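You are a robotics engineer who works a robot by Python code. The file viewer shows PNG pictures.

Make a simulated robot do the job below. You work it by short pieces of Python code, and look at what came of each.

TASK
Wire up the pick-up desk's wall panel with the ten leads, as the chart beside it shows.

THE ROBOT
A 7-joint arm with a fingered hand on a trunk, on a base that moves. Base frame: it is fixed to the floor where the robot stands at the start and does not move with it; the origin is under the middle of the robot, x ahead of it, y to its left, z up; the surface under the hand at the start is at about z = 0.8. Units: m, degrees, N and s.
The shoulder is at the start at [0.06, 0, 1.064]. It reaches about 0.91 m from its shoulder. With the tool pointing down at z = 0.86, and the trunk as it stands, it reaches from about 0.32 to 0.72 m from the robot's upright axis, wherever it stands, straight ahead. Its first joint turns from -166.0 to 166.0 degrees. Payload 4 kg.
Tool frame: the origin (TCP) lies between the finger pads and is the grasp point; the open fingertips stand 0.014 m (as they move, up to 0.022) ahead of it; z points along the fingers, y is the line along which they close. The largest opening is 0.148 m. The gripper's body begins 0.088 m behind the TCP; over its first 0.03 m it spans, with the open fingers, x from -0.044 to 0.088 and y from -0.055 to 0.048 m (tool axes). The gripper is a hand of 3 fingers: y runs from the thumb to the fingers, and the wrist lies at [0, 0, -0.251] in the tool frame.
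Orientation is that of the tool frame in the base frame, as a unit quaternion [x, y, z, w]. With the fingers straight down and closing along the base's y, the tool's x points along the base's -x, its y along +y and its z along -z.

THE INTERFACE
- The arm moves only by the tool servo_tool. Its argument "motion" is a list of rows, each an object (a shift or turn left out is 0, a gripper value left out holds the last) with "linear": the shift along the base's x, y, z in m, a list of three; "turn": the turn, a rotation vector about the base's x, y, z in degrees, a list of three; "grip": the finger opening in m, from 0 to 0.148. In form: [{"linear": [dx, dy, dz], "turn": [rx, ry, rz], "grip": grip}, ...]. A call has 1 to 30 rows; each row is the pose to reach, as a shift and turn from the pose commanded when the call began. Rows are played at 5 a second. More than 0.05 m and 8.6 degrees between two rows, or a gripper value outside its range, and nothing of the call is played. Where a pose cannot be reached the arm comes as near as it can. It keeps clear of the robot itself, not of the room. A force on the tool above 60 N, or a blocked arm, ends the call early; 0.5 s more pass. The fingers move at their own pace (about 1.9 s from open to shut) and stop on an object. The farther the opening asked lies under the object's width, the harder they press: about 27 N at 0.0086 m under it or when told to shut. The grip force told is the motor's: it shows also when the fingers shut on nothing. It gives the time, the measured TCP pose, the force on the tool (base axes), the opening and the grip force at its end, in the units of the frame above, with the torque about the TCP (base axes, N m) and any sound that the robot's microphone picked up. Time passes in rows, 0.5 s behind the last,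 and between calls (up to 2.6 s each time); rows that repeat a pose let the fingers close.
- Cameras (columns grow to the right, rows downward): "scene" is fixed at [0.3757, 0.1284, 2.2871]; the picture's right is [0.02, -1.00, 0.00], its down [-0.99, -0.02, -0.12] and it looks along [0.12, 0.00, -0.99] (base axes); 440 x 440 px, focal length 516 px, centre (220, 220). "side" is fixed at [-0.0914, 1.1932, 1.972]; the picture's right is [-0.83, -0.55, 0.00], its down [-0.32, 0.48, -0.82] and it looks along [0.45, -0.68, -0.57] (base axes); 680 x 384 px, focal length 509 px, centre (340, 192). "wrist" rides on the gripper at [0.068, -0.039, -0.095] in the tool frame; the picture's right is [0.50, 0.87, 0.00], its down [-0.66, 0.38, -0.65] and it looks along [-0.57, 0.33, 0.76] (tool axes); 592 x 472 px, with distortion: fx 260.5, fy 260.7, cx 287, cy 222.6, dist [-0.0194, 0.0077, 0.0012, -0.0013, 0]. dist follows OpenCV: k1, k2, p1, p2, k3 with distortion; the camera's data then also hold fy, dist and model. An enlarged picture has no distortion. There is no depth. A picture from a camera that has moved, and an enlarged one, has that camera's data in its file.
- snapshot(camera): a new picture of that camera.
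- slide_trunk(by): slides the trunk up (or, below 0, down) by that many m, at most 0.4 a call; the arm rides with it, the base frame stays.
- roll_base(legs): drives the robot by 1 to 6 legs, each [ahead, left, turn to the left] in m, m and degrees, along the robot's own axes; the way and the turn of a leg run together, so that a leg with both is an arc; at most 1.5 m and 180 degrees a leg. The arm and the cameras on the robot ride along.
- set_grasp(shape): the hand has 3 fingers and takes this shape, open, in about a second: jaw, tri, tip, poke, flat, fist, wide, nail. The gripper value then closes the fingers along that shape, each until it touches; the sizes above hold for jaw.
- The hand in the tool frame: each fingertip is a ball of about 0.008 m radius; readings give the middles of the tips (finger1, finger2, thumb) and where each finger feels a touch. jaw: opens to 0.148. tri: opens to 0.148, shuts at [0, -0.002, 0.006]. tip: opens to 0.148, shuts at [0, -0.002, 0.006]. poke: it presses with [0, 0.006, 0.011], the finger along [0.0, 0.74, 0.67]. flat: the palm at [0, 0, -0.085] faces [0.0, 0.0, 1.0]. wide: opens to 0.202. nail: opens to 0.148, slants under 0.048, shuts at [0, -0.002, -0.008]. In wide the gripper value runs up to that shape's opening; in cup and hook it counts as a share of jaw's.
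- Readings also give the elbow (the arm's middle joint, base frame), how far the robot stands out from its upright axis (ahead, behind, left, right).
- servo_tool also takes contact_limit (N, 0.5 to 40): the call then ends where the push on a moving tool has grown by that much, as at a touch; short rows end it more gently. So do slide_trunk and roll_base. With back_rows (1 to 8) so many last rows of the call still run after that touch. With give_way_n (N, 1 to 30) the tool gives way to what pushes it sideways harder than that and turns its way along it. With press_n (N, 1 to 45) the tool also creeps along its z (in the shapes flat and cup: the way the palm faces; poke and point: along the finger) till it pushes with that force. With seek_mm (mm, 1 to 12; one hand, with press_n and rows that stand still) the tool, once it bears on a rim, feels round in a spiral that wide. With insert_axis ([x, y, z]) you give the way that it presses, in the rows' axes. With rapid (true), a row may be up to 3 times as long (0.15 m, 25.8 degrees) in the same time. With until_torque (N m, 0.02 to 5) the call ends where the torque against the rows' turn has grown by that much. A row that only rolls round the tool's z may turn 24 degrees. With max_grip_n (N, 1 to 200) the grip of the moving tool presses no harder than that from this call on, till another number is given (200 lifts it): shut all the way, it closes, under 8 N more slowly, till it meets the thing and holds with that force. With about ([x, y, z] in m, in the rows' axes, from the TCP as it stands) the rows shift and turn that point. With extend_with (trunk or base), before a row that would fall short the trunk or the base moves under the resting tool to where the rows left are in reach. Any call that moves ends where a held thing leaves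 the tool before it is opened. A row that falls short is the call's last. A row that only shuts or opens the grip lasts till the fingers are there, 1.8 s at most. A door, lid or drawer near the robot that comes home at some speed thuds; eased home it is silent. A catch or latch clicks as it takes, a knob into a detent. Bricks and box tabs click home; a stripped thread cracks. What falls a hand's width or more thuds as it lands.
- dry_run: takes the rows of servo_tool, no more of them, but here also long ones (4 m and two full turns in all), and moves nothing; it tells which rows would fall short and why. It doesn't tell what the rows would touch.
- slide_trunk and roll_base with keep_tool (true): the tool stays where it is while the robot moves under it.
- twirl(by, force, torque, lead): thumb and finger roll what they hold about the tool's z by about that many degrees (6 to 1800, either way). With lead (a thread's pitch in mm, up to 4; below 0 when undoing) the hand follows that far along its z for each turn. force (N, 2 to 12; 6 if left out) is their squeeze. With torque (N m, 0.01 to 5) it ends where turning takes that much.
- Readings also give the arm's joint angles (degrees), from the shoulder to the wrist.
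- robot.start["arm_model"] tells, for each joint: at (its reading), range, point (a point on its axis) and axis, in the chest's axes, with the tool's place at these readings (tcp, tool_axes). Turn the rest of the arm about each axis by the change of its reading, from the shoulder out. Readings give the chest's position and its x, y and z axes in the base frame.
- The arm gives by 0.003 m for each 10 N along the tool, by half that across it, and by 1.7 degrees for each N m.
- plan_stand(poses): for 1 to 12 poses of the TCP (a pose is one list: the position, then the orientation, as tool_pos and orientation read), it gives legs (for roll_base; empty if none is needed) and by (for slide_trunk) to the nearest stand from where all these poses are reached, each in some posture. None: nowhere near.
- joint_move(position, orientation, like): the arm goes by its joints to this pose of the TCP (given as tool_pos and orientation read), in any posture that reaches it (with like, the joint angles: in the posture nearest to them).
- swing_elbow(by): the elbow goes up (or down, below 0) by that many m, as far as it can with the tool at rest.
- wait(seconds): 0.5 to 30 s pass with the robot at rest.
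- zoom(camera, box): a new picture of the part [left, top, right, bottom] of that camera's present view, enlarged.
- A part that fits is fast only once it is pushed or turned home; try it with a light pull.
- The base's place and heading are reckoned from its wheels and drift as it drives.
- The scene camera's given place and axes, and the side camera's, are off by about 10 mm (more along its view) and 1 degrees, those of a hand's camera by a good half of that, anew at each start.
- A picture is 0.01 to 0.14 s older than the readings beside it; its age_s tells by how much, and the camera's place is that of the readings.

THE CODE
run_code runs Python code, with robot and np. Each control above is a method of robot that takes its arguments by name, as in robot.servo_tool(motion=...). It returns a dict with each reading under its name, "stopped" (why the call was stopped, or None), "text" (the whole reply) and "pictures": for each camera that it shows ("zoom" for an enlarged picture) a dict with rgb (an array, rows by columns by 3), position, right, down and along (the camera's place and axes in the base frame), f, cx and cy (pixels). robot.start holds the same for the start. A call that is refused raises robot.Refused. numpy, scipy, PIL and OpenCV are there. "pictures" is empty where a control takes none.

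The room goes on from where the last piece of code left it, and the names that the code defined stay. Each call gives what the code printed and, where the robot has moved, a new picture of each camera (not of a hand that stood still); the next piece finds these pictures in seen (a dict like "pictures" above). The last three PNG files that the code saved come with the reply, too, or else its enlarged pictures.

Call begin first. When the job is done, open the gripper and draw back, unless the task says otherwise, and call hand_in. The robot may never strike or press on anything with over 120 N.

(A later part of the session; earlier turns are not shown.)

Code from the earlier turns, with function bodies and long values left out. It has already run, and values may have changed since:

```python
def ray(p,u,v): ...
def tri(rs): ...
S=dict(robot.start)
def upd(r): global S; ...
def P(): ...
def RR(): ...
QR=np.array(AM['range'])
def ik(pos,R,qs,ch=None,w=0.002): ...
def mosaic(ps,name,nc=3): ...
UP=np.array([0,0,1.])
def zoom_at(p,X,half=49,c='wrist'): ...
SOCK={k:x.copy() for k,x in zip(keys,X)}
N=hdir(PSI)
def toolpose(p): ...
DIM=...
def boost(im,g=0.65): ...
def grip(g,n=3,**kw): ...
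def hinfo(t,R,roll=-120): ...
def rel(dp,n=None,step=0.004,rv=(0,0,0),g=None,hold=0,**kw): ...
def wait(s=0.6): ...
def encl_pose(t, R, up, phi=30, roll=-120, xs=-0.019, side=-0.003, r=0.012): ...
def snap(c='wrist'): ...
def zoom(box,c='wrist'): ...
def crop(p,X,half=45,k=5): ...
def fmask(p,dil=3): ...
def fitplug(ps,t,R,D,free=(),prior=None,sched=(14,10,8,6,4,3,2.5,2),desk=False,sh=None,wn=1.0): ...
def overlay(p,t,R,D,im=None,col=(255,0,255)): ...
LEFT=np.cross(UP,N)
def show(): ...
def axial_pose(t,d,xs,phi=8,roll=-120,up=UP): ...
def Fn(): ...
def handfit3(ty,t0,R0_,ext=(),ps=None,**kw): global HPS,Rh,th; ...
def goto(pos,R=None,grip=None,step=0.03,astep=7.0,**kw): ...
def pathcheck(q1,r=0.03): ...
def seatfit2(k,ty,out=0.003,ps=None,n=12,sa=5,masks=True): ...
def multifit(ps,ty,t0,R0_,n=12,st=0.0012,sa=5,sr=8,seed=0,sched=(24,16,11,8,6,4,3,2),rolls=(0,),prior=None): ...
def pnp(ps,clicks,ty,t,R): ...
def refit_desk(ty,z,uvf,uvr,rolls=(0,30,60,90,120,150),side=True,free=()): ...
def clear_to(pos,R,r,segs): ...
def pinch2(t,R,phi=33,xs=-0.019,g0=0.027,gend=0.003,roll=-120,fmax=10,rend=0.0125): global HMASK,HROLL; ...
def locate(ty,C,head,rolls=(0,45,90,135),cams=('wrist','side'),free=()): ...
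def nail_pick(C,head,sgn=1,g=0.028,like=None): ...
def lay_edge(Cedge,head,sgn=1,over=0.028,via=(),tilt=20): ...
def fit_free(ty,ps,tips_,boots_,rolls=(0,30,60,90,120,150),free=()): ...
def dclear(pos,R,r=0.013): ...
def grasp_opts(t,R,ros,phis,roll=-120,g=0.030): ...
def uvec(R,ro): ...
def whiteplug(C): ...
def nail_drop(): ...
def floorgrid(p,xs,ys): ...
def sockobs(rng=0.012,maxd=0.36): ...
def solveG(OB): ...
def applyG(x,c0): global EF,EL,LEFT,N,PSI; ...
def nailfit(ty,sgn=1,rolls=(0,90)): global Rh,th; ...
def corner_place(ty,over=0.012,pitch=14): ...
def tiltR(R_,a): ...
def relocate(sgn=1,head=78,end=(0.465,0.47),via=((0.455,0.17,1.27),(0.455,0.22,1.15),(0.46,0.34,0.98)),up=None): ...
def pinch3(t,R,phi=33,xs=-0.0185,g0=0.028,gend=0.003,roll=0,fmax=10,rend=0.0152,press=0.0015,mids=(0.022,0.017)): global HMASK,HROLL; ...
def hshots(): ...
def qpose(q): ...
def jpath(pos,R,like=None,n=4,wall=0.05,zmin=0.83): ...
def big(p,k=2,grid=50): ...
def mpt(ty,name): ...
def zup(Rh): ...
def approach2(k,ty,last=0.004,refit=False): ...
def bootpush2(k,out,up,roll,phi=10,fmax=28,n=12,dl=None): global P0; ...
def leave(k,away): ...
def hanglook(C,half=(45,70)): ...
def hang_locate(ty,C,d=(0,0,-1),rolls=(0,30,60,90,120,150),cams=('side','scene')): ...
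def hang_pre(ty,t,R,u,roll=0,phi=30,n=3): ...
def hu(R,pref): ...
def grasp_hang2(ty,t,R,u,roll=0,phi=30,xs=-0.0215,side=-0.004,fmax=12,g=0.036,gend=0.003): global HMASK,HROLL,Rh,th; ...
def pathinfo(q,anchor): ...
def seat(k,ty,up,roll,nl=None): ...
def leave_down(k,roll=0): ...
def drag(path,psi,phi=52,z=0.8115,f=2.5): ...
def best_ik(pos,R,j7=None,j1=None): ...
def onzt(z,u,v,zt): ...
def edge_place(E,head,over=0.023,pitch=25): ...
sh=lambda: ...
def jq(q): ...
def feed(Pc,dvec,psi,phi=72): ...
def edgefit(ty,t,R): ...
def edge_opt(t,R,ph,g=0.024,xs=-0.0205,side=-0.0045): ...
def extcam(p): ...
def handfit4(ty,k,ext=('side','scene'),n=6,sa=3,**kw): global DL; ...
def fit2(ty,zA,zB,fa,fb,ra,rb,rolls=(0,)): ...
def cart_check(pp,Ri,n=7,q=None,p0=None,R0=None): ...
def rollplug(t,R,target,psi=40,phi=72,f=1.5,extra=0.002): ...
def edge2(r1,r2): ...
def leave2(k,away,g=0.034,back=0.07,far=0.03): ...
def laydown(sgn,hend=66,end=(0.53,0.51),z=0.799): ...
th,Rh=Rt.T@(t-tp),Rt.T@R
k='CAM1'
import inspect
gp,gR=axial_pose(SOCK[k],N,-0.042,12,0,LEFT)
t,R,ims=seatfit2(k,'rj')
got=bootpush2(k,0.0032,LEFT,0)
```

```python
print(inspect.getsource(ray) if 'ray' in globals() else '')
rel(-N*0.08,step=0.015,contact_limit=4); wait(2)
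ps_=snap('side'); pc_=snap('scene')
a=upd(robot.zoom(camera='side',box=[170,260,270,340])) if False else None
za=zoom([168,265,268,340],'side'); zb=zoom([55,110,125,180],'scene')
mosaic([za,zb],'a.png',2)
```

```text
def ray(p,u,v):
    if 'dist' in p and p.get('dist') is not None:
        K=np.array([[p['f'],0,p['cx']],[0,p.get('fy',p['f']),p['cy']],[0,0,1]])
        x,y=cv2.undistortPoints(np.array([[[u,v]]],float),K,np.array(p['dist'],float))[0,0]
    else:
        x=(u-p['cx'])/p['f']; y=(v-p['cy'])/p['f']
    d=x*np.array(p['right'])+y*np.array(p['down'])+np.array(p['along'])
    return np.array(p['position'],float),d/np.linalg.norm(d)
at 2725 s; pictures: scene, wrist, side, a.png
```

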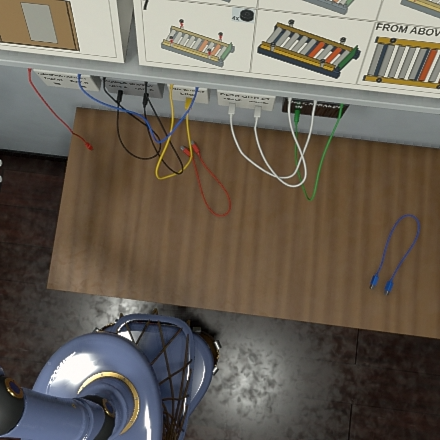

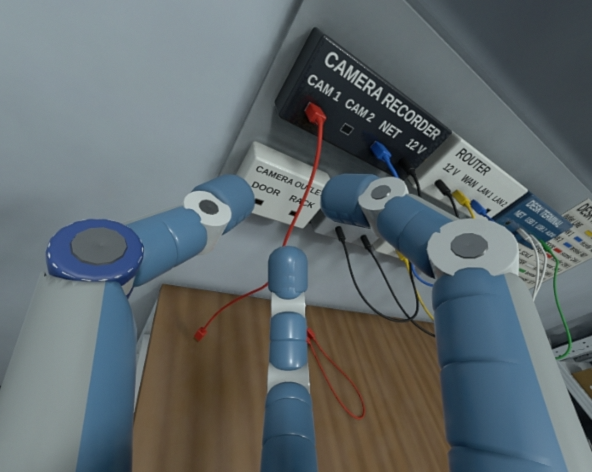

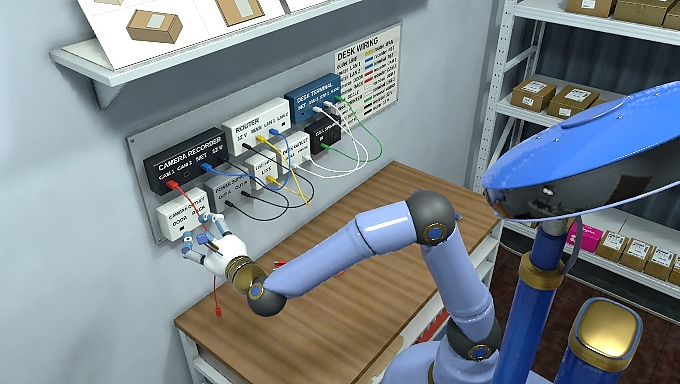

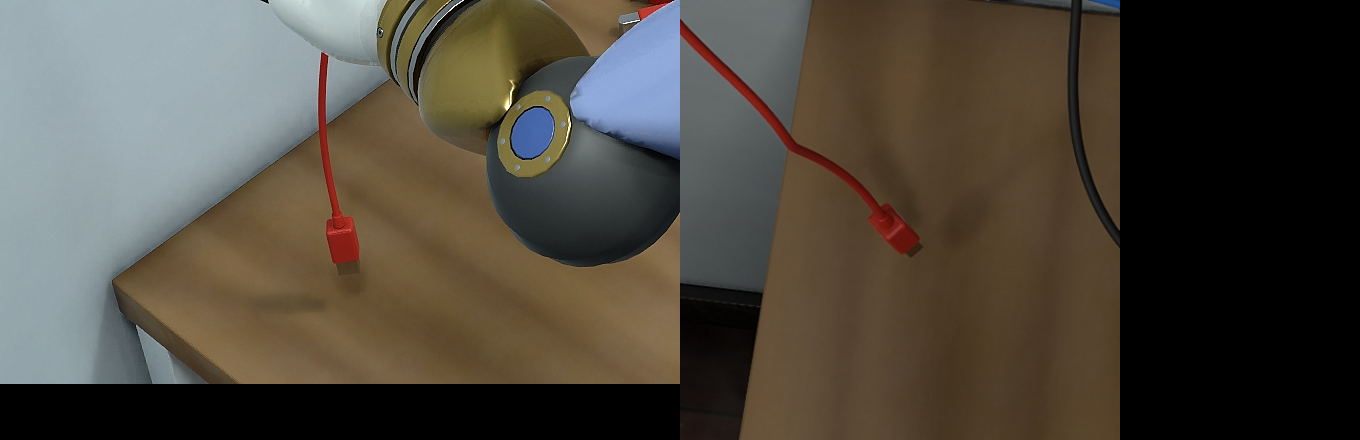

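```python
C,er=tri([ray(za,342,240),ray(zb,895-680,230)]); print(C,er)
t,R,ims=hang_locate('rj',C,cams=('side','scene','wrist')); mosaic(ims,'a.png',3); print(R.round(2)); print(S['joint angles'],SOCK['RACK'],SOCK['DOOR'],SOCK['CAM2'])
```

```text
[0.7592 0.5263 0.8567] [np.float64(0.00034607618592510253), np.float64(0.0003460761859253826)]
hang [0.7593 0.5262 0.8444] [-0.002 -0.004 -1.   ] wide normal heading [(0.58, 132), (0.57, 132), (0.56, 132), (0.33, 26)] [array([0.6, 0.2]), array([-1.2, -0.7])]
[[-0.   -0.73 -0.68]
 [-0.   -0.68  0.73]
 [-1.    0.   -0.  ]]
[-40.2, 15.7, 5.8, 107.2, 69.7, -63.5, 36.8] [0.8243 0.4671 1.1344] [0.8327 0.5267 1.1344] [0.826  0.4799 1.2796]
at 2725 s; pictures: a.png
```

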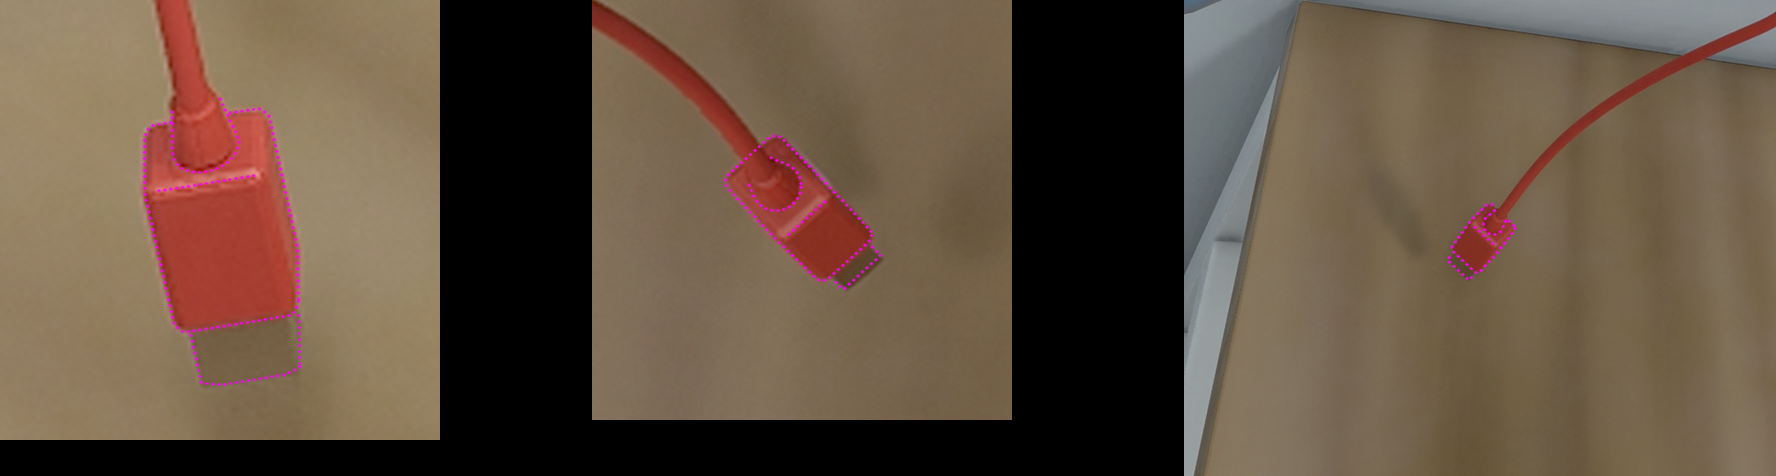

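```python
u=R[:,1].copy()
if u@N>0: u=-u
u[2]=0; u/=np.linalg.norm(u); print(np.degrees(np.arctan2(u[1],u[0])))
gp,gR=encl_pose(t,R,u,30,-120,xs=-0.0205,side=-0.003)
pre=gp+u*0.12+UP*0.03
q,e_,a_=best_ik(pre,gR); print(q.round(0),e_,a_,pathcheck(q))
qa=np.array(S['joint angles'])
for f in np.linspace(0,1,7):
    p_,R_=qpose(qa+(q-qa)*f); print(p_.round(3),(p_+R_.apply([0.068,-0.039,-0.095])).round(3))
q2=cart_check(gp,gR,3,q,pre,gR)
fp,fR=axial_pose(SOCK['RACK'],N,-0.12,22,-120,LEFT)
q3=cart_check(fp,fR,8,q2,gp-N*0.1,gR)
q4=cart_check(fp+N*0.1,fR,3,q3,fp,fR)
```

```text
-137.2103178007091
[  6.  45.   4.  91.  41.  32. 154.] 3.085386783118771e-06 0.0022113514865834765 (0.061, 0.867)
[0.632 0.629 1.279] [0.554 0.695 1.347]
[0.688 0.62  1.218] [0.611 0.653 1.308]
[0.727 0.599 1.151] [0.662 0.598 1.255]
[0.745 0.567 1.079] [0.699 0.533 1.188]
[0.74  0.528 1.01 ] [0.713 0.464 1.111]
[0.714 0.485 0.947] [0.699 0.396 1.031]
[0.668 0.442 0.896] [0.654 0.337 0.959]
[  6.  45.   4.  91.  41.  32. 154.] 0.0 w [0.58 0.36 1.11] c [0.65 0.34 0.96]
[ -1.  52.   1.  79.  39.  34. 162.] 0.0 w [0.62 0.4  1.1 ] c [0.7  0.38 0.94]
[ -7.  61.  -2.  65.  37.  38. 171.] 0.0 w [0.66 0.44 1.08] c [0.74 0.42 0.93]
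[ -1.  47.   8.  95.  42.  21. 160.] 0.0 w [0.57 0.45 1.08] c [0.64 0.43 0.93]
[ 27.  50.  41. 105.  44.   2. 157.] 0.0 w [0.53 0.42 1.09] c [0.62 0.42 0.94]
[ 46.  66.  66. 114.  31. -19. 168.] 0.0 w [0.49 0.42 1.08] c [0.6  0.42 0.94]
[ 53.  87.  82. 120.  22. -40. 171.] 0.0 w [0.46 0.43 1.07] c [0.58 0.44 0.95]
[ 51. 110.  94. 124.   9. -59. 171.] 0.0 w [0.44 0.46 1.07] c [0.58 0.47 0.96]
[ 41. 117. 107. 123.   5. -75. 171.] 0.0119 w [0.44 0.51 1.08] c [0.59 0.5  0.99]
[ 22. 117. 124. 115.  -5. -96. 171.] 0.0329 w [0.45 0.56 1.1 ] c [0.61 0.54 1.02]
[  -2.  117.  146.  101.  -29. -105.  171.] 0.0443 w [0.48 0.61 1.13] c [0.64 0.57 1.07]
[  -2.  117.  146.  101.  -29. -105.  171.] 0.0443 w [0.48 0.61 1.13] c [0.64 0.57 1.07]
[  1. 117. 146.  95. -25. -94. 171.] 0.0359 w [0.53 0.6  1.13] c [0.69 0.56 1.07]
[  3. 117. 146.  89. -21. -82. 171.] 0.0269 w [0.58 0.6  1.13] c [0.74 0.55 1.07]
at 2725 s; pictures: none, as the robot has not moved
```

```python
print(QR.T)
for j3 in (-40,-25,-10,10,25,40):
    q,e_,a_=ik(gp,gR,[-7-j3*0.8,61,j3,65,37-j3*0.5,38,140]); print(j3,q.round(0),round(e_,4))
for ro in (0,-120,120):
    g2,R2=encl_pose(t,R,u,30,ro,xs=-0.0205,side=-0.003); print(ro,best_ik(g2,R2)[0].round(0),best_ik(*axial_pose(SOCK['RACK'],N,-0.02,22,ro,LEFT))[0].round(0))
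uw=R[:,2].copy(); uw[2]=0
for ro in (0,-120):
    g2,R2=encl_pose(t,R,uw,30,ro,xs=-0.0205,side=-0.003); print('wide',ro,best_ik(g2,R2),best_ik(*axial_pose(SOCK['RACK'],N,-0.02,22,ro,UP))[0].round(0),best_ik(*axial_pose(SOCK['RACK'],N,-0.02,22,ro,-UP))[0].round(0))
```

```text
[[-164.  -84. -147.    2. -164. -115. -172.]
 [ 164.  118.  147.  147.  164.  115.  172.]]
-40 [-17.  63. -22.  65.  59.  45. 161.] 0.0
-25 [-14.  62. -16.  65.  53.  42. 164.] 0.0
-10 [-11.  61. -11.  65.  47.  40. 166.] 0.0
10 [ -8.  61.  -4.  65.  39.  38. 170.] 0.0
25 [ -7.  61.  -2.  65.  37.  37. 171.] 0.0
40 [ -7.  61.  -2.  65.  37.  37. 171.] 0.0
0 [ -4.  61.   4.  65.  29.  36. -65.] [-23.  46.  -0.  84.  58. -58.  50.]
-120 [  17.   70.   47.   65.  -34.   37. -149.] [-24.  46.  -2.  84.  59. -58. -70.]
120 [-6. 61.  0. 65. 34. 37. 52.] [ -43.   51.  -32.   85. -110.   44.   -1.]
wide 0 (array([-24.5376,  68.3595,  -4.0102,  49.3039, -29.7597,  52.7015,  80.5914]), np.float64(1.2069196250740103e-05), np.float64(0.005667499209942897)) [-10.  33.   4.  90.  56. -18. 129.] [-15.  53.  -3.  92.  15. -78.  -7.]
wide -120 (array([-23.2709,  68.306 ,  -0.9204,  49.3079, -33.1477,  53.3369, -38.1045]), np.float64(1.2668379267325278e-05), np.float64(0.005517627894762127)) [-14.  33.  -1.  90.  54. -16.  13.] [ -13.   53.   -0.   92.   14.  -78. -128.]
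at 2725 s; pictures: none, as the robot has not moved
```

```python
def jprev(q0,q1,n=8):
    for f in np.linspace(0,1,n):
        qq=q0+(q1-q0)*f; p_,R_=qpose(qq); print(qq.round(0),'tcp',p_.round(3),'cam',(p_+R_.apply([0.068,-0.039,-0.095])).round(3),'w',(p_-R_.apply([0,0,0.251])).round(3))
qg,e_,a_=ik(gp,gR,[17,70,47,65,-34,37,-149]); print(qg.round(0),e_)
pre=gp+u*0.08+UP*0.02
qp,e_,a_=ik(pre,gR,qg); print(qp.round(0),e_)
qa=np.array(S['joint angles'])
mid=np.array([0.56,0.50,0.95]); qm,e_,a_=ik(mid,gR,qp); print(qm.round(0),e_)
jprev(qa,qm)
cart_check(pre,gR,4,qm,mid,gR)
fp,fR=axial_pose(SOCK['RACK'],N,-0.17,26,-120,LEFT); qf,e_,a_=ik(fp,fR,[-24,46,-2,84,59,-58,-70]); print(qf.round(0))
ql=cart_check(gp-N*0.12+UP*0.08,gR,4,qg,gp,gR)
jprev(ql,qf)
```

```text
[  17.   70.   47.   65.  -34.   37. -149.] 8.125509604881925e-08
[  29.   61.   49.   84.  -34.   31. -150.] 3.545633842414792e-06
[  42.   38.   56.  117.  -28.   19. -142.] 5.395473809245984e-06
[-40.  16.   6. 107.  70. -64.  37.] tcp [0.632 0.629 1.279] cam [0.554 0.695 1.347] w [0.393 0.705 1.28 ]
[-28.  19.  13. 109.  56. -52.  11.] tcp [0.67  0.647 1.235] cam [0.585 0.727 1.275] w [0.421 0.672 1.252]
[-17.  22.  20. 110.  42. -40. -14.] tcp [0.689 0.656 1.178] cam [0.588 0.725 1.187] w [0.444 0.635 1.227]
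[ -5.  25.  27. 112.  28. -28. -40.] tcp [0.688 0.652 1.117] cam [0.57  0.686 1.106] w [0.461 0.594 1.206]
[  7.  28.  35. 113.  14. -16. -66.] tcp [0.669 0.635 1.059] cam [0.548 0.617 1.047] w [0.472 0.551 1.189]
[ 19.  32.  42. 114.  -0.  -4. -91.] tcp [0.638 0.604 1.011] cam [0.535 0.536 1.015] w [0.476 0.506 1.177]
[  31.   35.   49.  116.  -14.    8. -117.] tcp [0.599 0.559 0.975] cam [0.537 0.458 1.006] w [0.475 0.461 1.17 ]
[  42.   38.   56.  117.  -28.   19. -142.] tcp [0.56 0.5  0.95] cam [0.546 0.395 1.013] w [0.468 0.416 1.168]
[  42.   38.   56.  117.  -28.   19. -142.] 0.0 w [0.47 0.42 1.17] c [0.55 0.4  1.01]
[  37.   45.   52.  107.  -31.   22. -144.] 0.0 w [0.51 0.41 1.15] c [0.59 0.38 0.99]
[  33.   53.   49.   96.  -32.   26. -146.] 0.0 w [0.56 0.39 1.13] c [0.64 0.37 0.97]
[  29.   61.   48.   84.  -33.   31. -150.] 0.0 w [0.61 0.38 1.1 ] c [0.68 0.36 0.95]
[-32.  31.   1. 114.  65. -74. -61.]
[  17.   70.   47.   65.  -34.   37. -149.] 0.0 w [0.66 0.44 1.08] c [0.74 0.42 0.93]
[  20.   61.   46.   79.  -34.   32. -144.] 0.0 w [0.62 0.44 1.11] c [0.7  0.42 0.96]
[  24.   53.   47.   90.  -33.   28. -141.] 0.0 w [0.59 0.45 1.14] c [0.66 0.43 0.98]
[  27.   46.   50.  100.  -31.   26. -138.] 0.0 w [0.55 0.46 1.16] c [0.62 0.43 1.01]
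[  27.   46.   50.  100.  -31.   26. -138.] tcp [0.637 0.539 0.946] cam [0.623 0.434 1.009] w [0.545 0.455 1.164]
[  19.   44.   43.  102.  -17.   12. -127.] tcp [0.655 0.598 0.954] cam [0.611 0.489 0.991] w [0.536 0.492 1.149]
[  10.   42.   36.  104.   -4.   -3. -116.] tcp [0.677 0.63  0.969] cam [0.602 0.534 0.981] w [0.524 0.525 1.137]
[   2.   40.   29.  106.   10.  -17. -105.] tcp [0.7   0.637 0.989] cam [0.598 0.569 0.98 ] w [0.51  0.553 1.129]
[ -7.  37.  22. 108.  24. -31. -94.] tcp [0.716 0.62  1.016] cam [0.599 0.592 0.987] w [0.494 0.578 1.126]
[-15.  35.  15. 110.  37. -46. -83.] tcp [0.717 0.585 1.05 ] cam [0.603 0.6   1.004] w [0.478 0.599 1.125]
[-24.  33.   8. 112.  51. -60. -72.] tcp [0.696 0.54  1.09 ] cam [0.604 0.595 1.031] w [0.461 0.617 1.129]
[-32.  31.   1. 114.  65. -74. -61.] tcp [0.652 0.493 1.134] cam [0.595 0.578 1.067] w [0.443 0.633 1.134]
at 2725 s; pictures: none, as the robot has not moved
```

```python
jpath(mid,gR,like=qm,n=5)
goto(pre,gR,step=0.015,grip=0.036,contact_limit=4); wait(1.0); show(); print(S['joint angles'])
t,R,ims=hang_locate('rj',t+UP*0.013,cams=('wrist','side','scene')); mosaic(ims,'a.png',3); print(R.round(2))
```

```text
jpath [43.0, 38.1, 57.0, 117.7, -30.5, 19.4, -140.6] 0.131 0.921
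t 2738.8 pos [0.6962, 0.4689, 0.8881] F(n,l,u) [0.1 0.1 0.2] gap 0.0349 gf 0.0 r [25.6 25.4 26.1] touch ---
[30.1, 61.3, 50.0, 84.0, -35.6, 31.5, -148.3]
hang [0.7605 0.5261 0.845 ] [-0.008 -0.005 -1.   ] wide normal heading [(0.45, 132), (0.45, 132), (0.45, 132), (0.3, 26)] [array([-1., -1.]), array([ 0.5, -1.2])]
[[-0.01 -0.73 -0.68]
 [-0.01 -0.68  0.73]
 [-1.    0.01  0.  ]]
at 2739 s; pictures: scene, wrist, side, a.png
```

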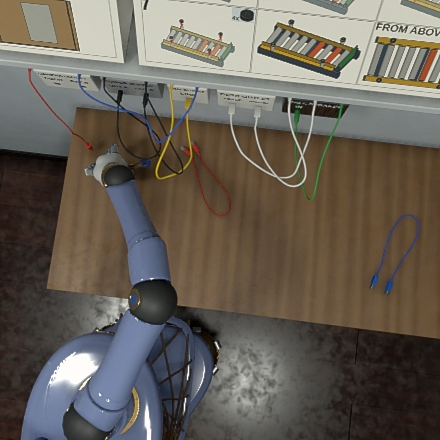

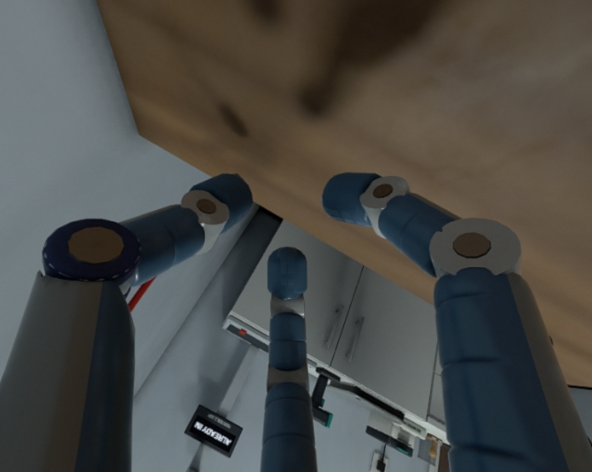

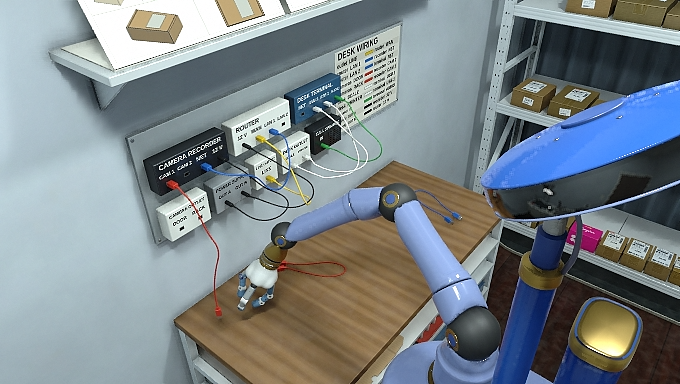

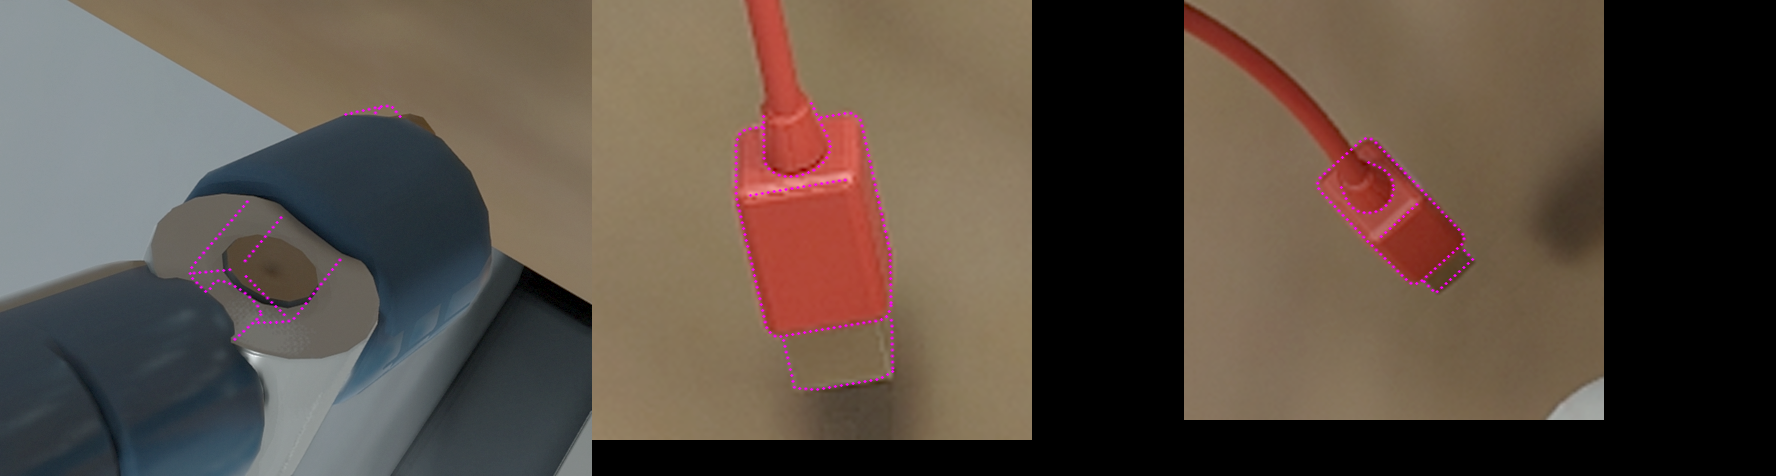

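```python
goto(gp+u*0.033,gR,step=0.008,contact_limit=4); wait(1.0); show()
t,R,ims=hang_locate('rj',np.array([0.7593,0.5262,0.8574]),cams=('wrist','side','scene'),rolls=(30,45,135,150)); mosaic(ims,'a.png',3); print(R.round(2),S['joint angles'])
```

```text
t 2742.3 pos [0.7328, 0.502, 0.8648] F(n,l,u) [-0.1  0.1  0.4] gap 0.0349 gf 0.1 r [25.6 25.4 26.1] touch ---
hang [0.7575 0.5265 0.845 ] [-0.012 -0.008 -1.   ] wide normal heading [(0.43, 133), (0.43, 133), (0.31, 31), (0.31, 41)] [array([0.9, 0.4]), array([-0.1,  1.5])]
[[-0.01 -0.73 -0.68]
 [-0.01 -0.68  0.73]
 [-1.    0.01  0.  ]] [22.4, 67.2, 48.1, 73.4, -36.4, 33.6, -147.6]
at 2742 s; pictures: scene, wrist, side, a.png
```

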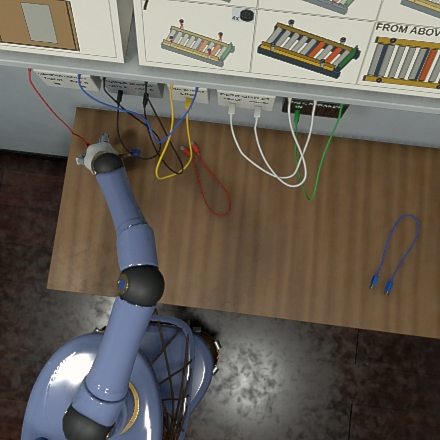

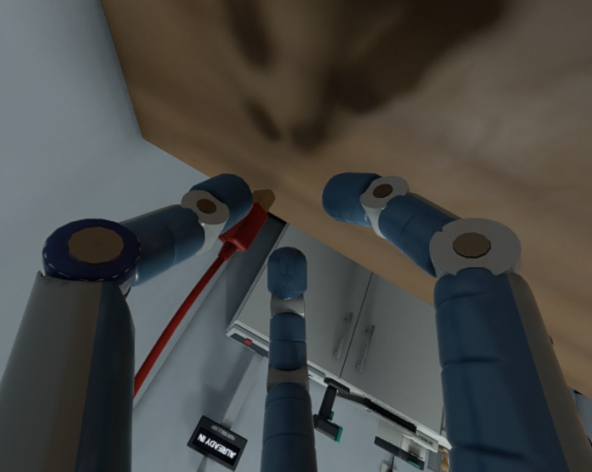

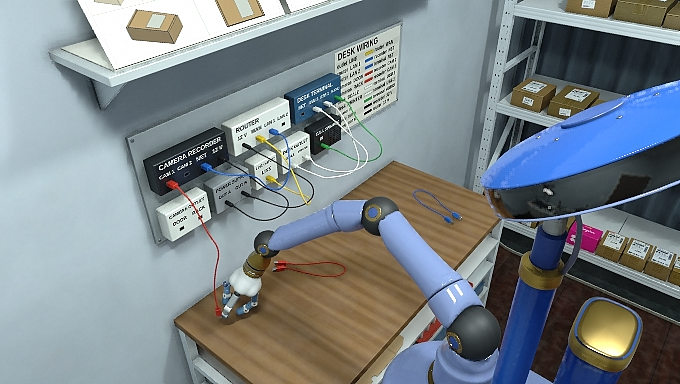

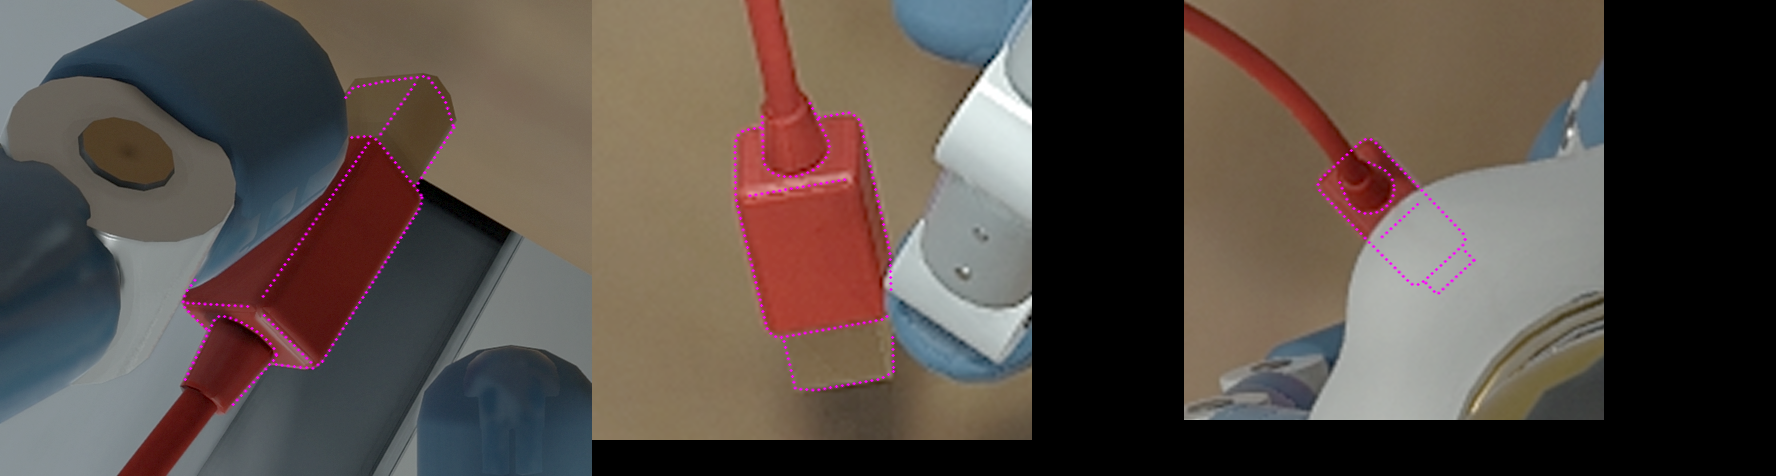

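```python
u=R[:,1].copy()
if u@N>0: u=-u
ims=grasp_hang2('rj',t,R,u,-120,phi=30,xs=-0.0205,side=-0.003,fmax=10,g=0.036,gend=0.004); mosaic(ims,'a.png',3); print(S['joint angles'])
```

```text
t 2749.7 pos [0.7543, 0.5247, 0.867] F(n,l,u) [-0.1  0.   0.3] gap 0.01 gf 5.6 r [ 8.   8.4 11. ] touch -XX
nominal front(fwd,left,up) [20.57  0.59  6.76] yaw,tilt,roll [ 0.1 30.2 90. ]
t 2752.7 pos [0.7543, 0.5247, 0.867] F(n,l,u) [-0.  -0.  -0.1] gap 0.0113 gf 4.6 r [ 7.1 10.3 11. ] touch -XX
[17.1, 70.4, 48.4, 64.5, -35.9, 38.1, -148.1]
at 2753 s; pictures: scene, wrist, side, a.png
```

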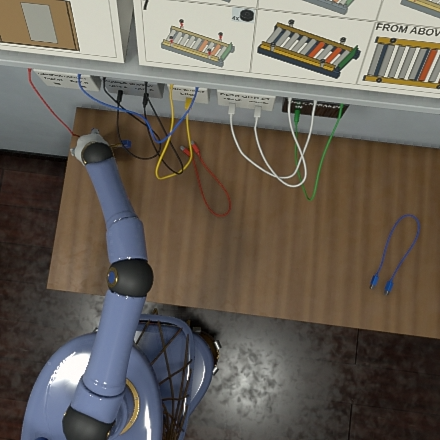

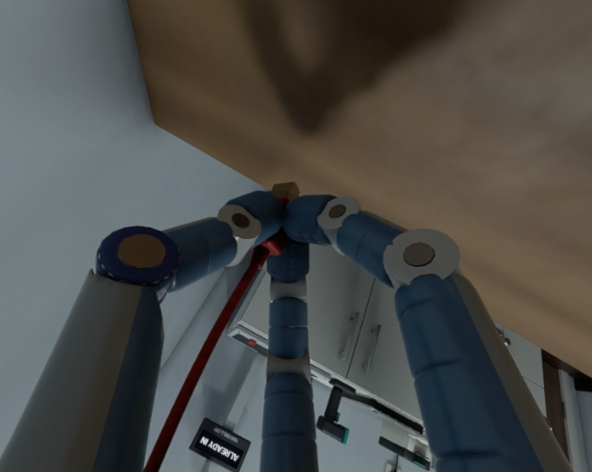

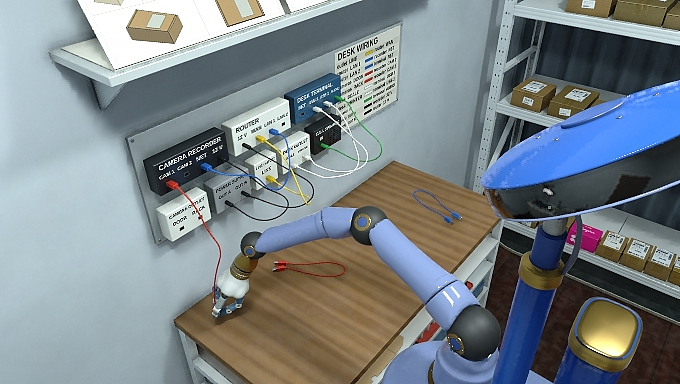

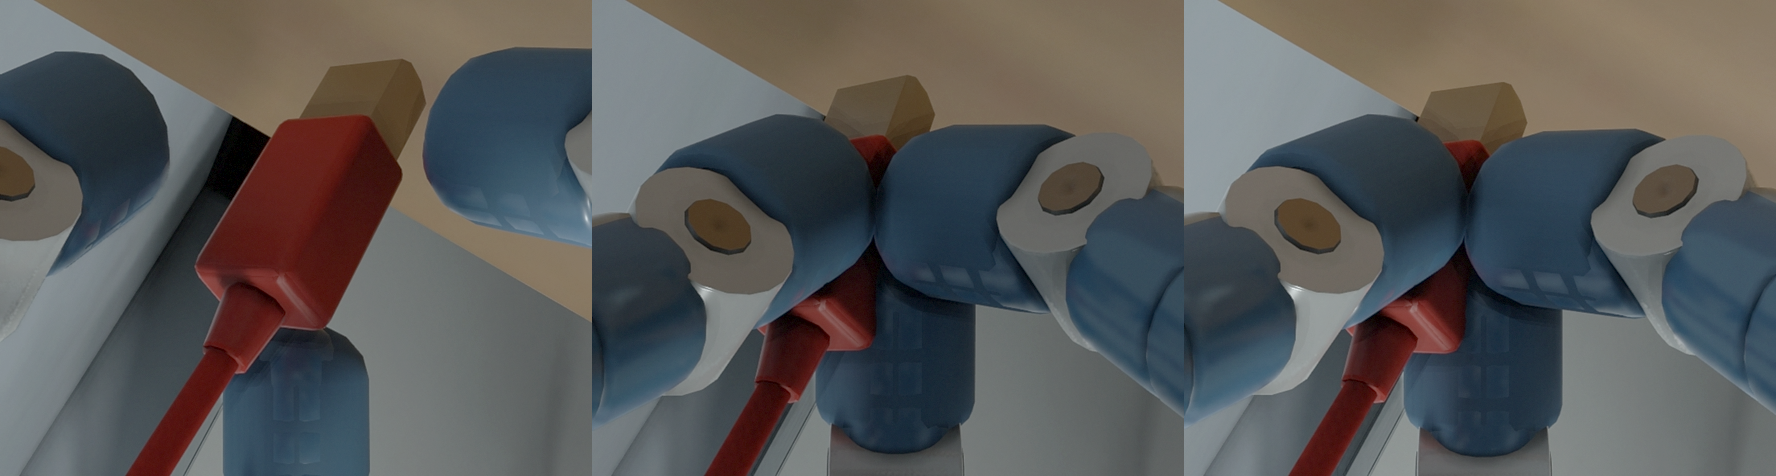

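```python
print(DIM['rj'],S['fingertips']); wait(3); show()
ims=handfit3('rj',th,Rh,ext=('side',),n=10,sa=10,st=0.003); mosaic(ims,'a.png',2)
```

```text
{'L': 0.0256, 'W': 0.0148, 'H': 0.0116, 'nl': 0.0132, 'nw': 0.0117, 'nh': 0.0081, 'rnd': 0, 'b0': 0.0078, 'b1': 0.0054, 'bl': 0.008, 'ch': 0.002, 'cl': 0.003} [[0.0062, 0.0034, 0.0032], [-0.0091, 0.0049, 0.0052], [-0.0006, -0.011, 0.004]]
t 2755.7 pos [0.7543, 0.5247, 0.867] F(n,l,u) [ 0.1 -0.1  0.2] gap 0.0113 gf 4.4 r [ 7.1 10.3 11. ] touch -XX
    front(fwd,left,up) [19.35  1.86 -1.03] yaw,tilt,roll [  7.1  13.4 101.8] 0.26 [array([0.4, 0.2])]
    front(fwd,left,up) [21.01  6.97  5.88] yaw,tilt,roll [11.3 20.  95.6] 0.22 [array([-0. ,  0.5])]
    front(fwd,left,up) [21.45  0.05  2.46] yaw,tilt,roll [19.7 28.1 87. ] 0.22 [array([-0.8, -0. ])]
at 2756 s; pictures: scene, wrist, side, a.png
```

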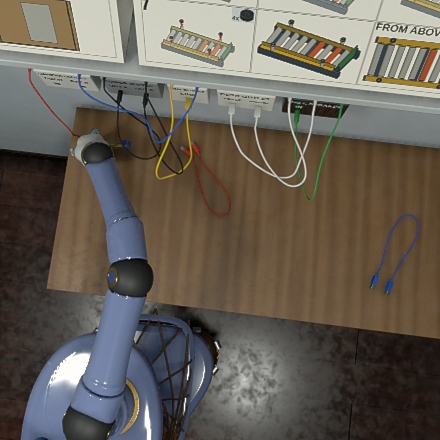

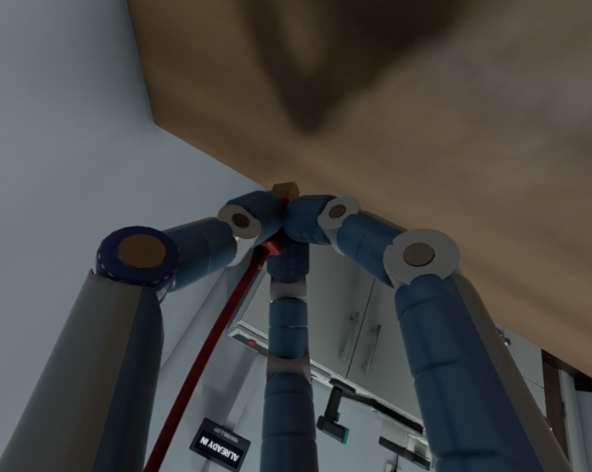

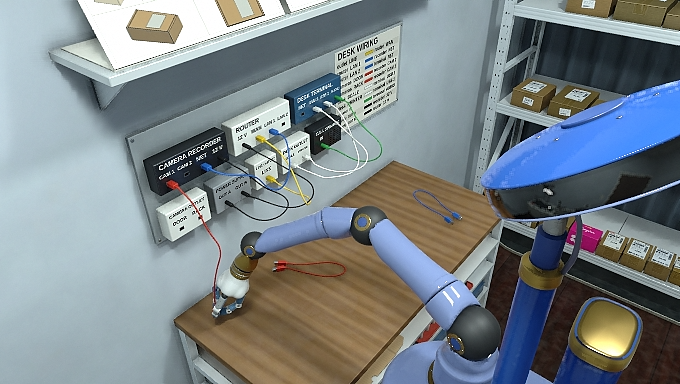

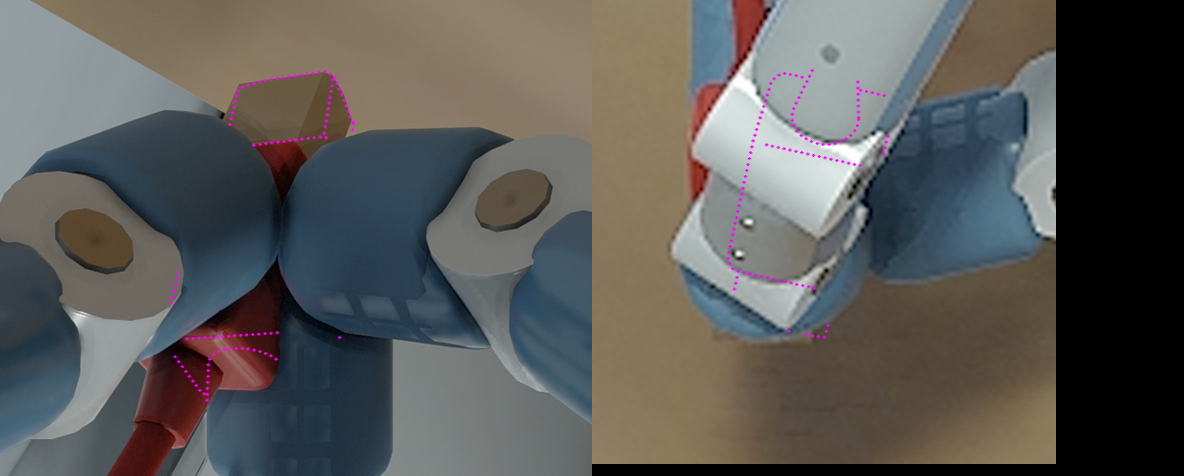

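```python
grip(0.016,2); grip(0.036,3,max_grip_n=200); wait(4); show()
t,R,ims=hang_locate('rj',t+UP*0.013,cams=('wrist',),rolls=(30,45,135,150)); mosaic(ims,'a.png',3); print(R.round(2),S['joint angles'])
```

```text
t 2762.2 pos [0.7543, 0.5247, 0.867] F(n,l,u) [0. 0. 0.] gap 0.0369 gf 0.0 r [26.6 25.6 25.6] touch ---
hang [0.7604 0.5371 0.8394] [ 0.041 -0.149 -0.988] wide normal heading [(0.39, -1), (0.27, 28), (0.25, 110), (0.19, 139)] []
[[ 0.04  0.04  1.  ]
 [-0.15  0.99 -0.03]
 [-0.99 -0.15  0.05]] [17.1, 70.4, 48.4, 64.5, -35.9, 38.1, -148.1]
at 2762 s; pictures: scene, wrist, side, a.png
```

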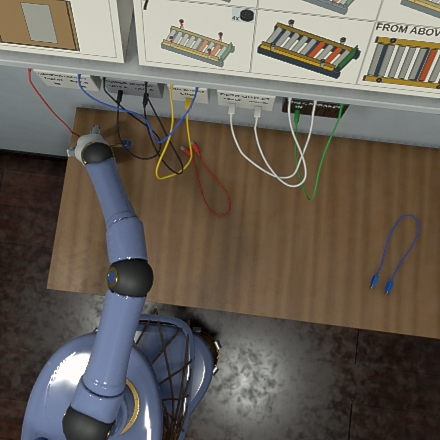

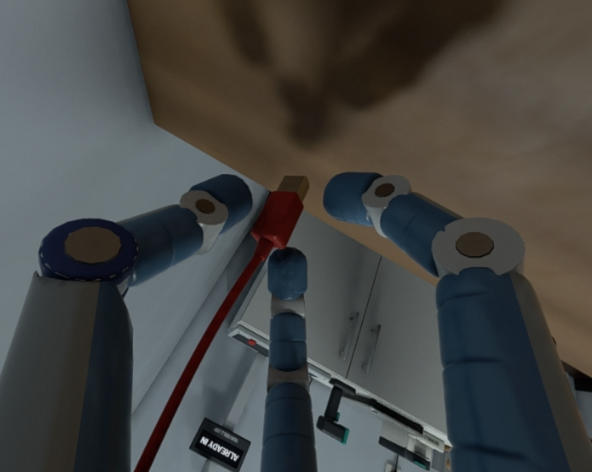

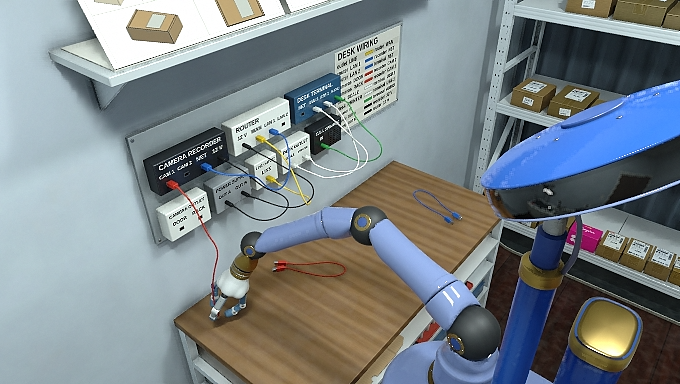

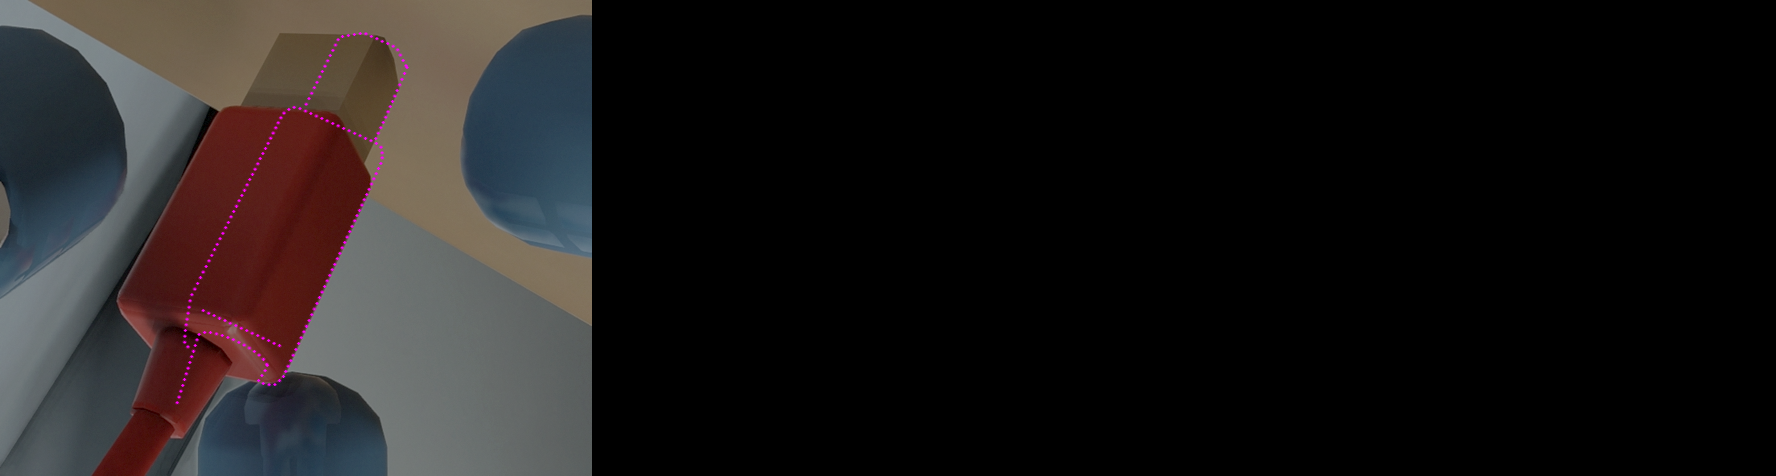

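```python
def hang_refit(t0,hd,ty='rj',cams=('wrist',),dh=(0,-10,10,-20,20)):
    C=t0+UP*0.013; ps=[]
    for c in cams:
        z=zoom_at(snap(),C,62) if c=='wrist' else crop(zoom_at(snap(c),C,57 if c=='side' else 37,c),C,55 if c=='side' else 70,4 if c=='side' else 3); z['mask']=fmask(z); ps.append(z)
    res=[]
    for d_ in dh:
        a=np.radians(hd+d_); zc=np.array([np.cos(a),np.sin(a),0]); xc=-UP; R0_=np.c_[xc,np.cross(zc,xc),zc]
        pr=lambda t,R:np.r_[R[0,0]/0.03,R[1,0]/0.03,(t[2]-t0[2])/0.001]
        t1,R1,D,sco=fitplug(ps,t0.copy(),R0_,DIM[ty],sched=(24,16,10,8,6,4,3,2),wn=0.5,prior=pr); res.append((sco,t1,R1,[p['SH'].copy() for p in ps]))
    res.sort(key=lambda r:-r[0]); sco,t,R,SH=res[0]
    for p,s_ in zip(ps,SH): p['SH']=s_
    print('hang',t,R[:,0].round(3),[(round(r[0],2),int(np.degrees(np.arctan2(r[2][1,2],r[2][0,2])))) for r in res[:4]])
    return t,R,[overlay(p,t,R,DIM[ty]) for p in ps]
t,R,ims=hang_refit(np.array([0.7575,0.5265,0.845]),133); mosaic(ims,'a.png',1)
```

```text
hang [0.758  0.5276 0.8448] [ 0.045 -0.042 -0.998] [(0.25, 113), (0.22, 111), (0.2, 128), (0.2, 146)]
at 2762 s; pictures: a.png
```

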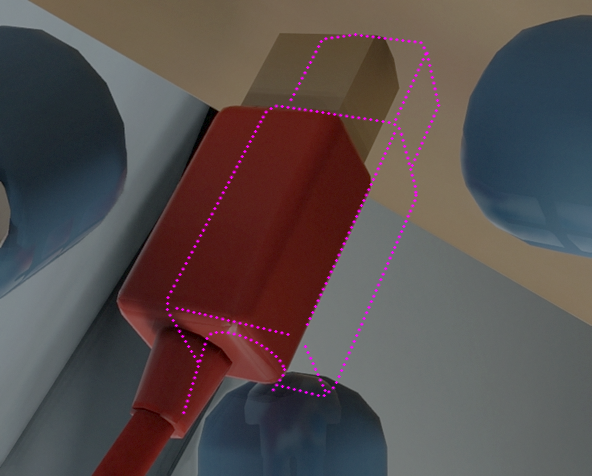

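```python
def hang_refit(t0,hd,ty='rj',cams=('wrist',),n=24):
    C=t0+UP*0.013; ps=[]; rg=np.random.default_rng(1)
    for c in cams:
        z=zoom_at(snap(),C,62) if c=='wrist' else crop(zoom_at(snap(c),C,57 if c=='side' else 37,c),C,55 if c=='side' else 70,4 if c=='side' else 3); z['mask']=fmask(z); ps.append(z)
    res=[]
    for i in range(n):
        a=np.radians(hd+rg.normal()*10); zc=np.array([np.cos(a),np.sin(a),0]); xc=-UP; R0_=np.c_[xc,np.cross(zc,xc),zc]
        pr=lambda t,R:np.r_[R[0,0]/0.03,R[1,0]/0.03,(t[2]-t0[2])/0.001]
        t1,R1,D,sco=fitplug(ps,t0+rg.normal(size=3)*[0.004,0.004,0.0005],R0_,DIM[ty],sched=(24,16,10,8,6,4,3,2),wn=0.5,prior=pr); res.append((sco,t1,R1,[p['SH'].copy() for p in ps]))
    res.sort(key=lambda r:-r[0]); sco,t,R,SH=res[0]
    for p,s_ in zip(ps,SH): p['SH']=s_
    print('hang',t,R[:,0].round(3),[(round(r[0],2),int(np.degrees(np.arctan2(r[2][1,2],r[2][0,2])))) for r in res[:4]])
    return t,R,[overlay(p,t,R,DIM[ty]) for p in ps]
wait(2)
t,R,ims=hang_refit(np.array([0.7575,0.5265,0.845]),133); mosaic(ims,'a.png',1)
```

```text
hang [0.7629 0.5299 0.8451] [ 0.046 -0.071 -0.996] [(0.58, 120), (0.58, 120), (0.56, 120), (0.54, 122)]
at 2764 s; pictures: scene, wrist, side, a.png
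```

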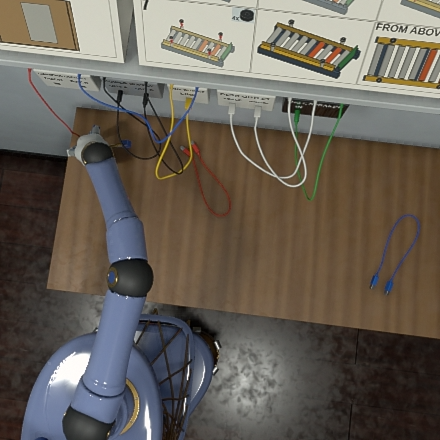

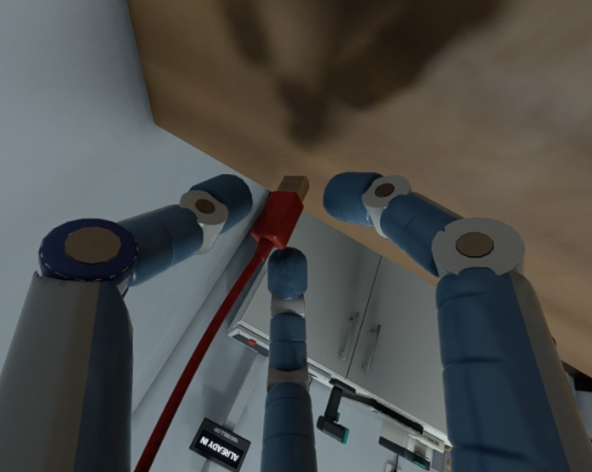

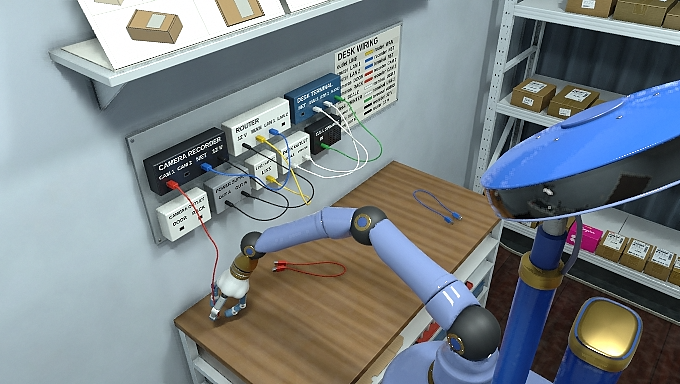

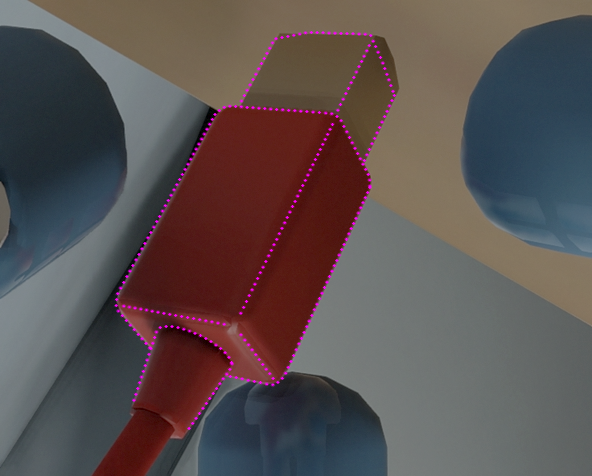

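```python
u=R[:,1].copy()
if u@N>0: u=-u
gp,gR=encl_pose(t,R,u,27,-120,xs=-0.019,side=-0.005)
print(gp-P(),np.degrees((gR*RR().inv()).as_rotvec()))
goto(gp,gR,step=0.003,astep=3,contact_limit=4); wait(1.0); show(); print(S['joint angles'])
tp,Rt=toolpose(snap()); th,Rh=Rt.T@(t-tp),Rt.T@R; HMASK=None; HROLL=-120; print(hinfo(th,Rh,-120))
ims=[boost(zoom([207,160,367,288])['rgb'])]
for g in (0.024,0.018,0.014):
    grip(g,3,max_grip_n=6); wait(0.5); show(); ims.append(boost(zoom([207,160,367,288])['rgb']))
mosaic(ims,'a.png',2)
```

```text
[ 0.0054  0.0053 -0.0012] [ -5.4796  -1.3024 -12.4753]
t 2766.7 pos [0.7598, 0.5307, 0.8652] F(n,l,u) [ 0.1  0.2 -0.1] gap 0.0369 gf 0.1 r [26.6 25.6 25.6] touch ---
[7.8, 63.7, 34.9, 68.5, -39.4, 31.4, -125.9]
front(fwd,left,up) [19.97 -1.11  5.6 ] yaw,tilt,roll [ 0.1 26.6 90.2]
t 2768.7 pos [0.7598, 0.5307, 0.8652] F(n,l,u) [ 0.1 -0.1 -0.1] gap 0.0233 gf 0.1 r [18.6 19.6 20.2] touch ---
t 2770.5 pos [0.7598, 0.5307, 0.8652] F(n,l,u) [-0.4  0.1  0.1] gap 0.0196 gf 2.7 r [13.9 14.4 15.9] touch -XX
t 2771.9 pos [0.7598, 0.5307, 0.8652] F(n,l,u) [0.5 0.2 0.3] gap 0.0172 gf 5.2 r [13.5 13.1 15.2] touch XXX
at 2772 s; pictures: scene, wrist, side, a.png
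```

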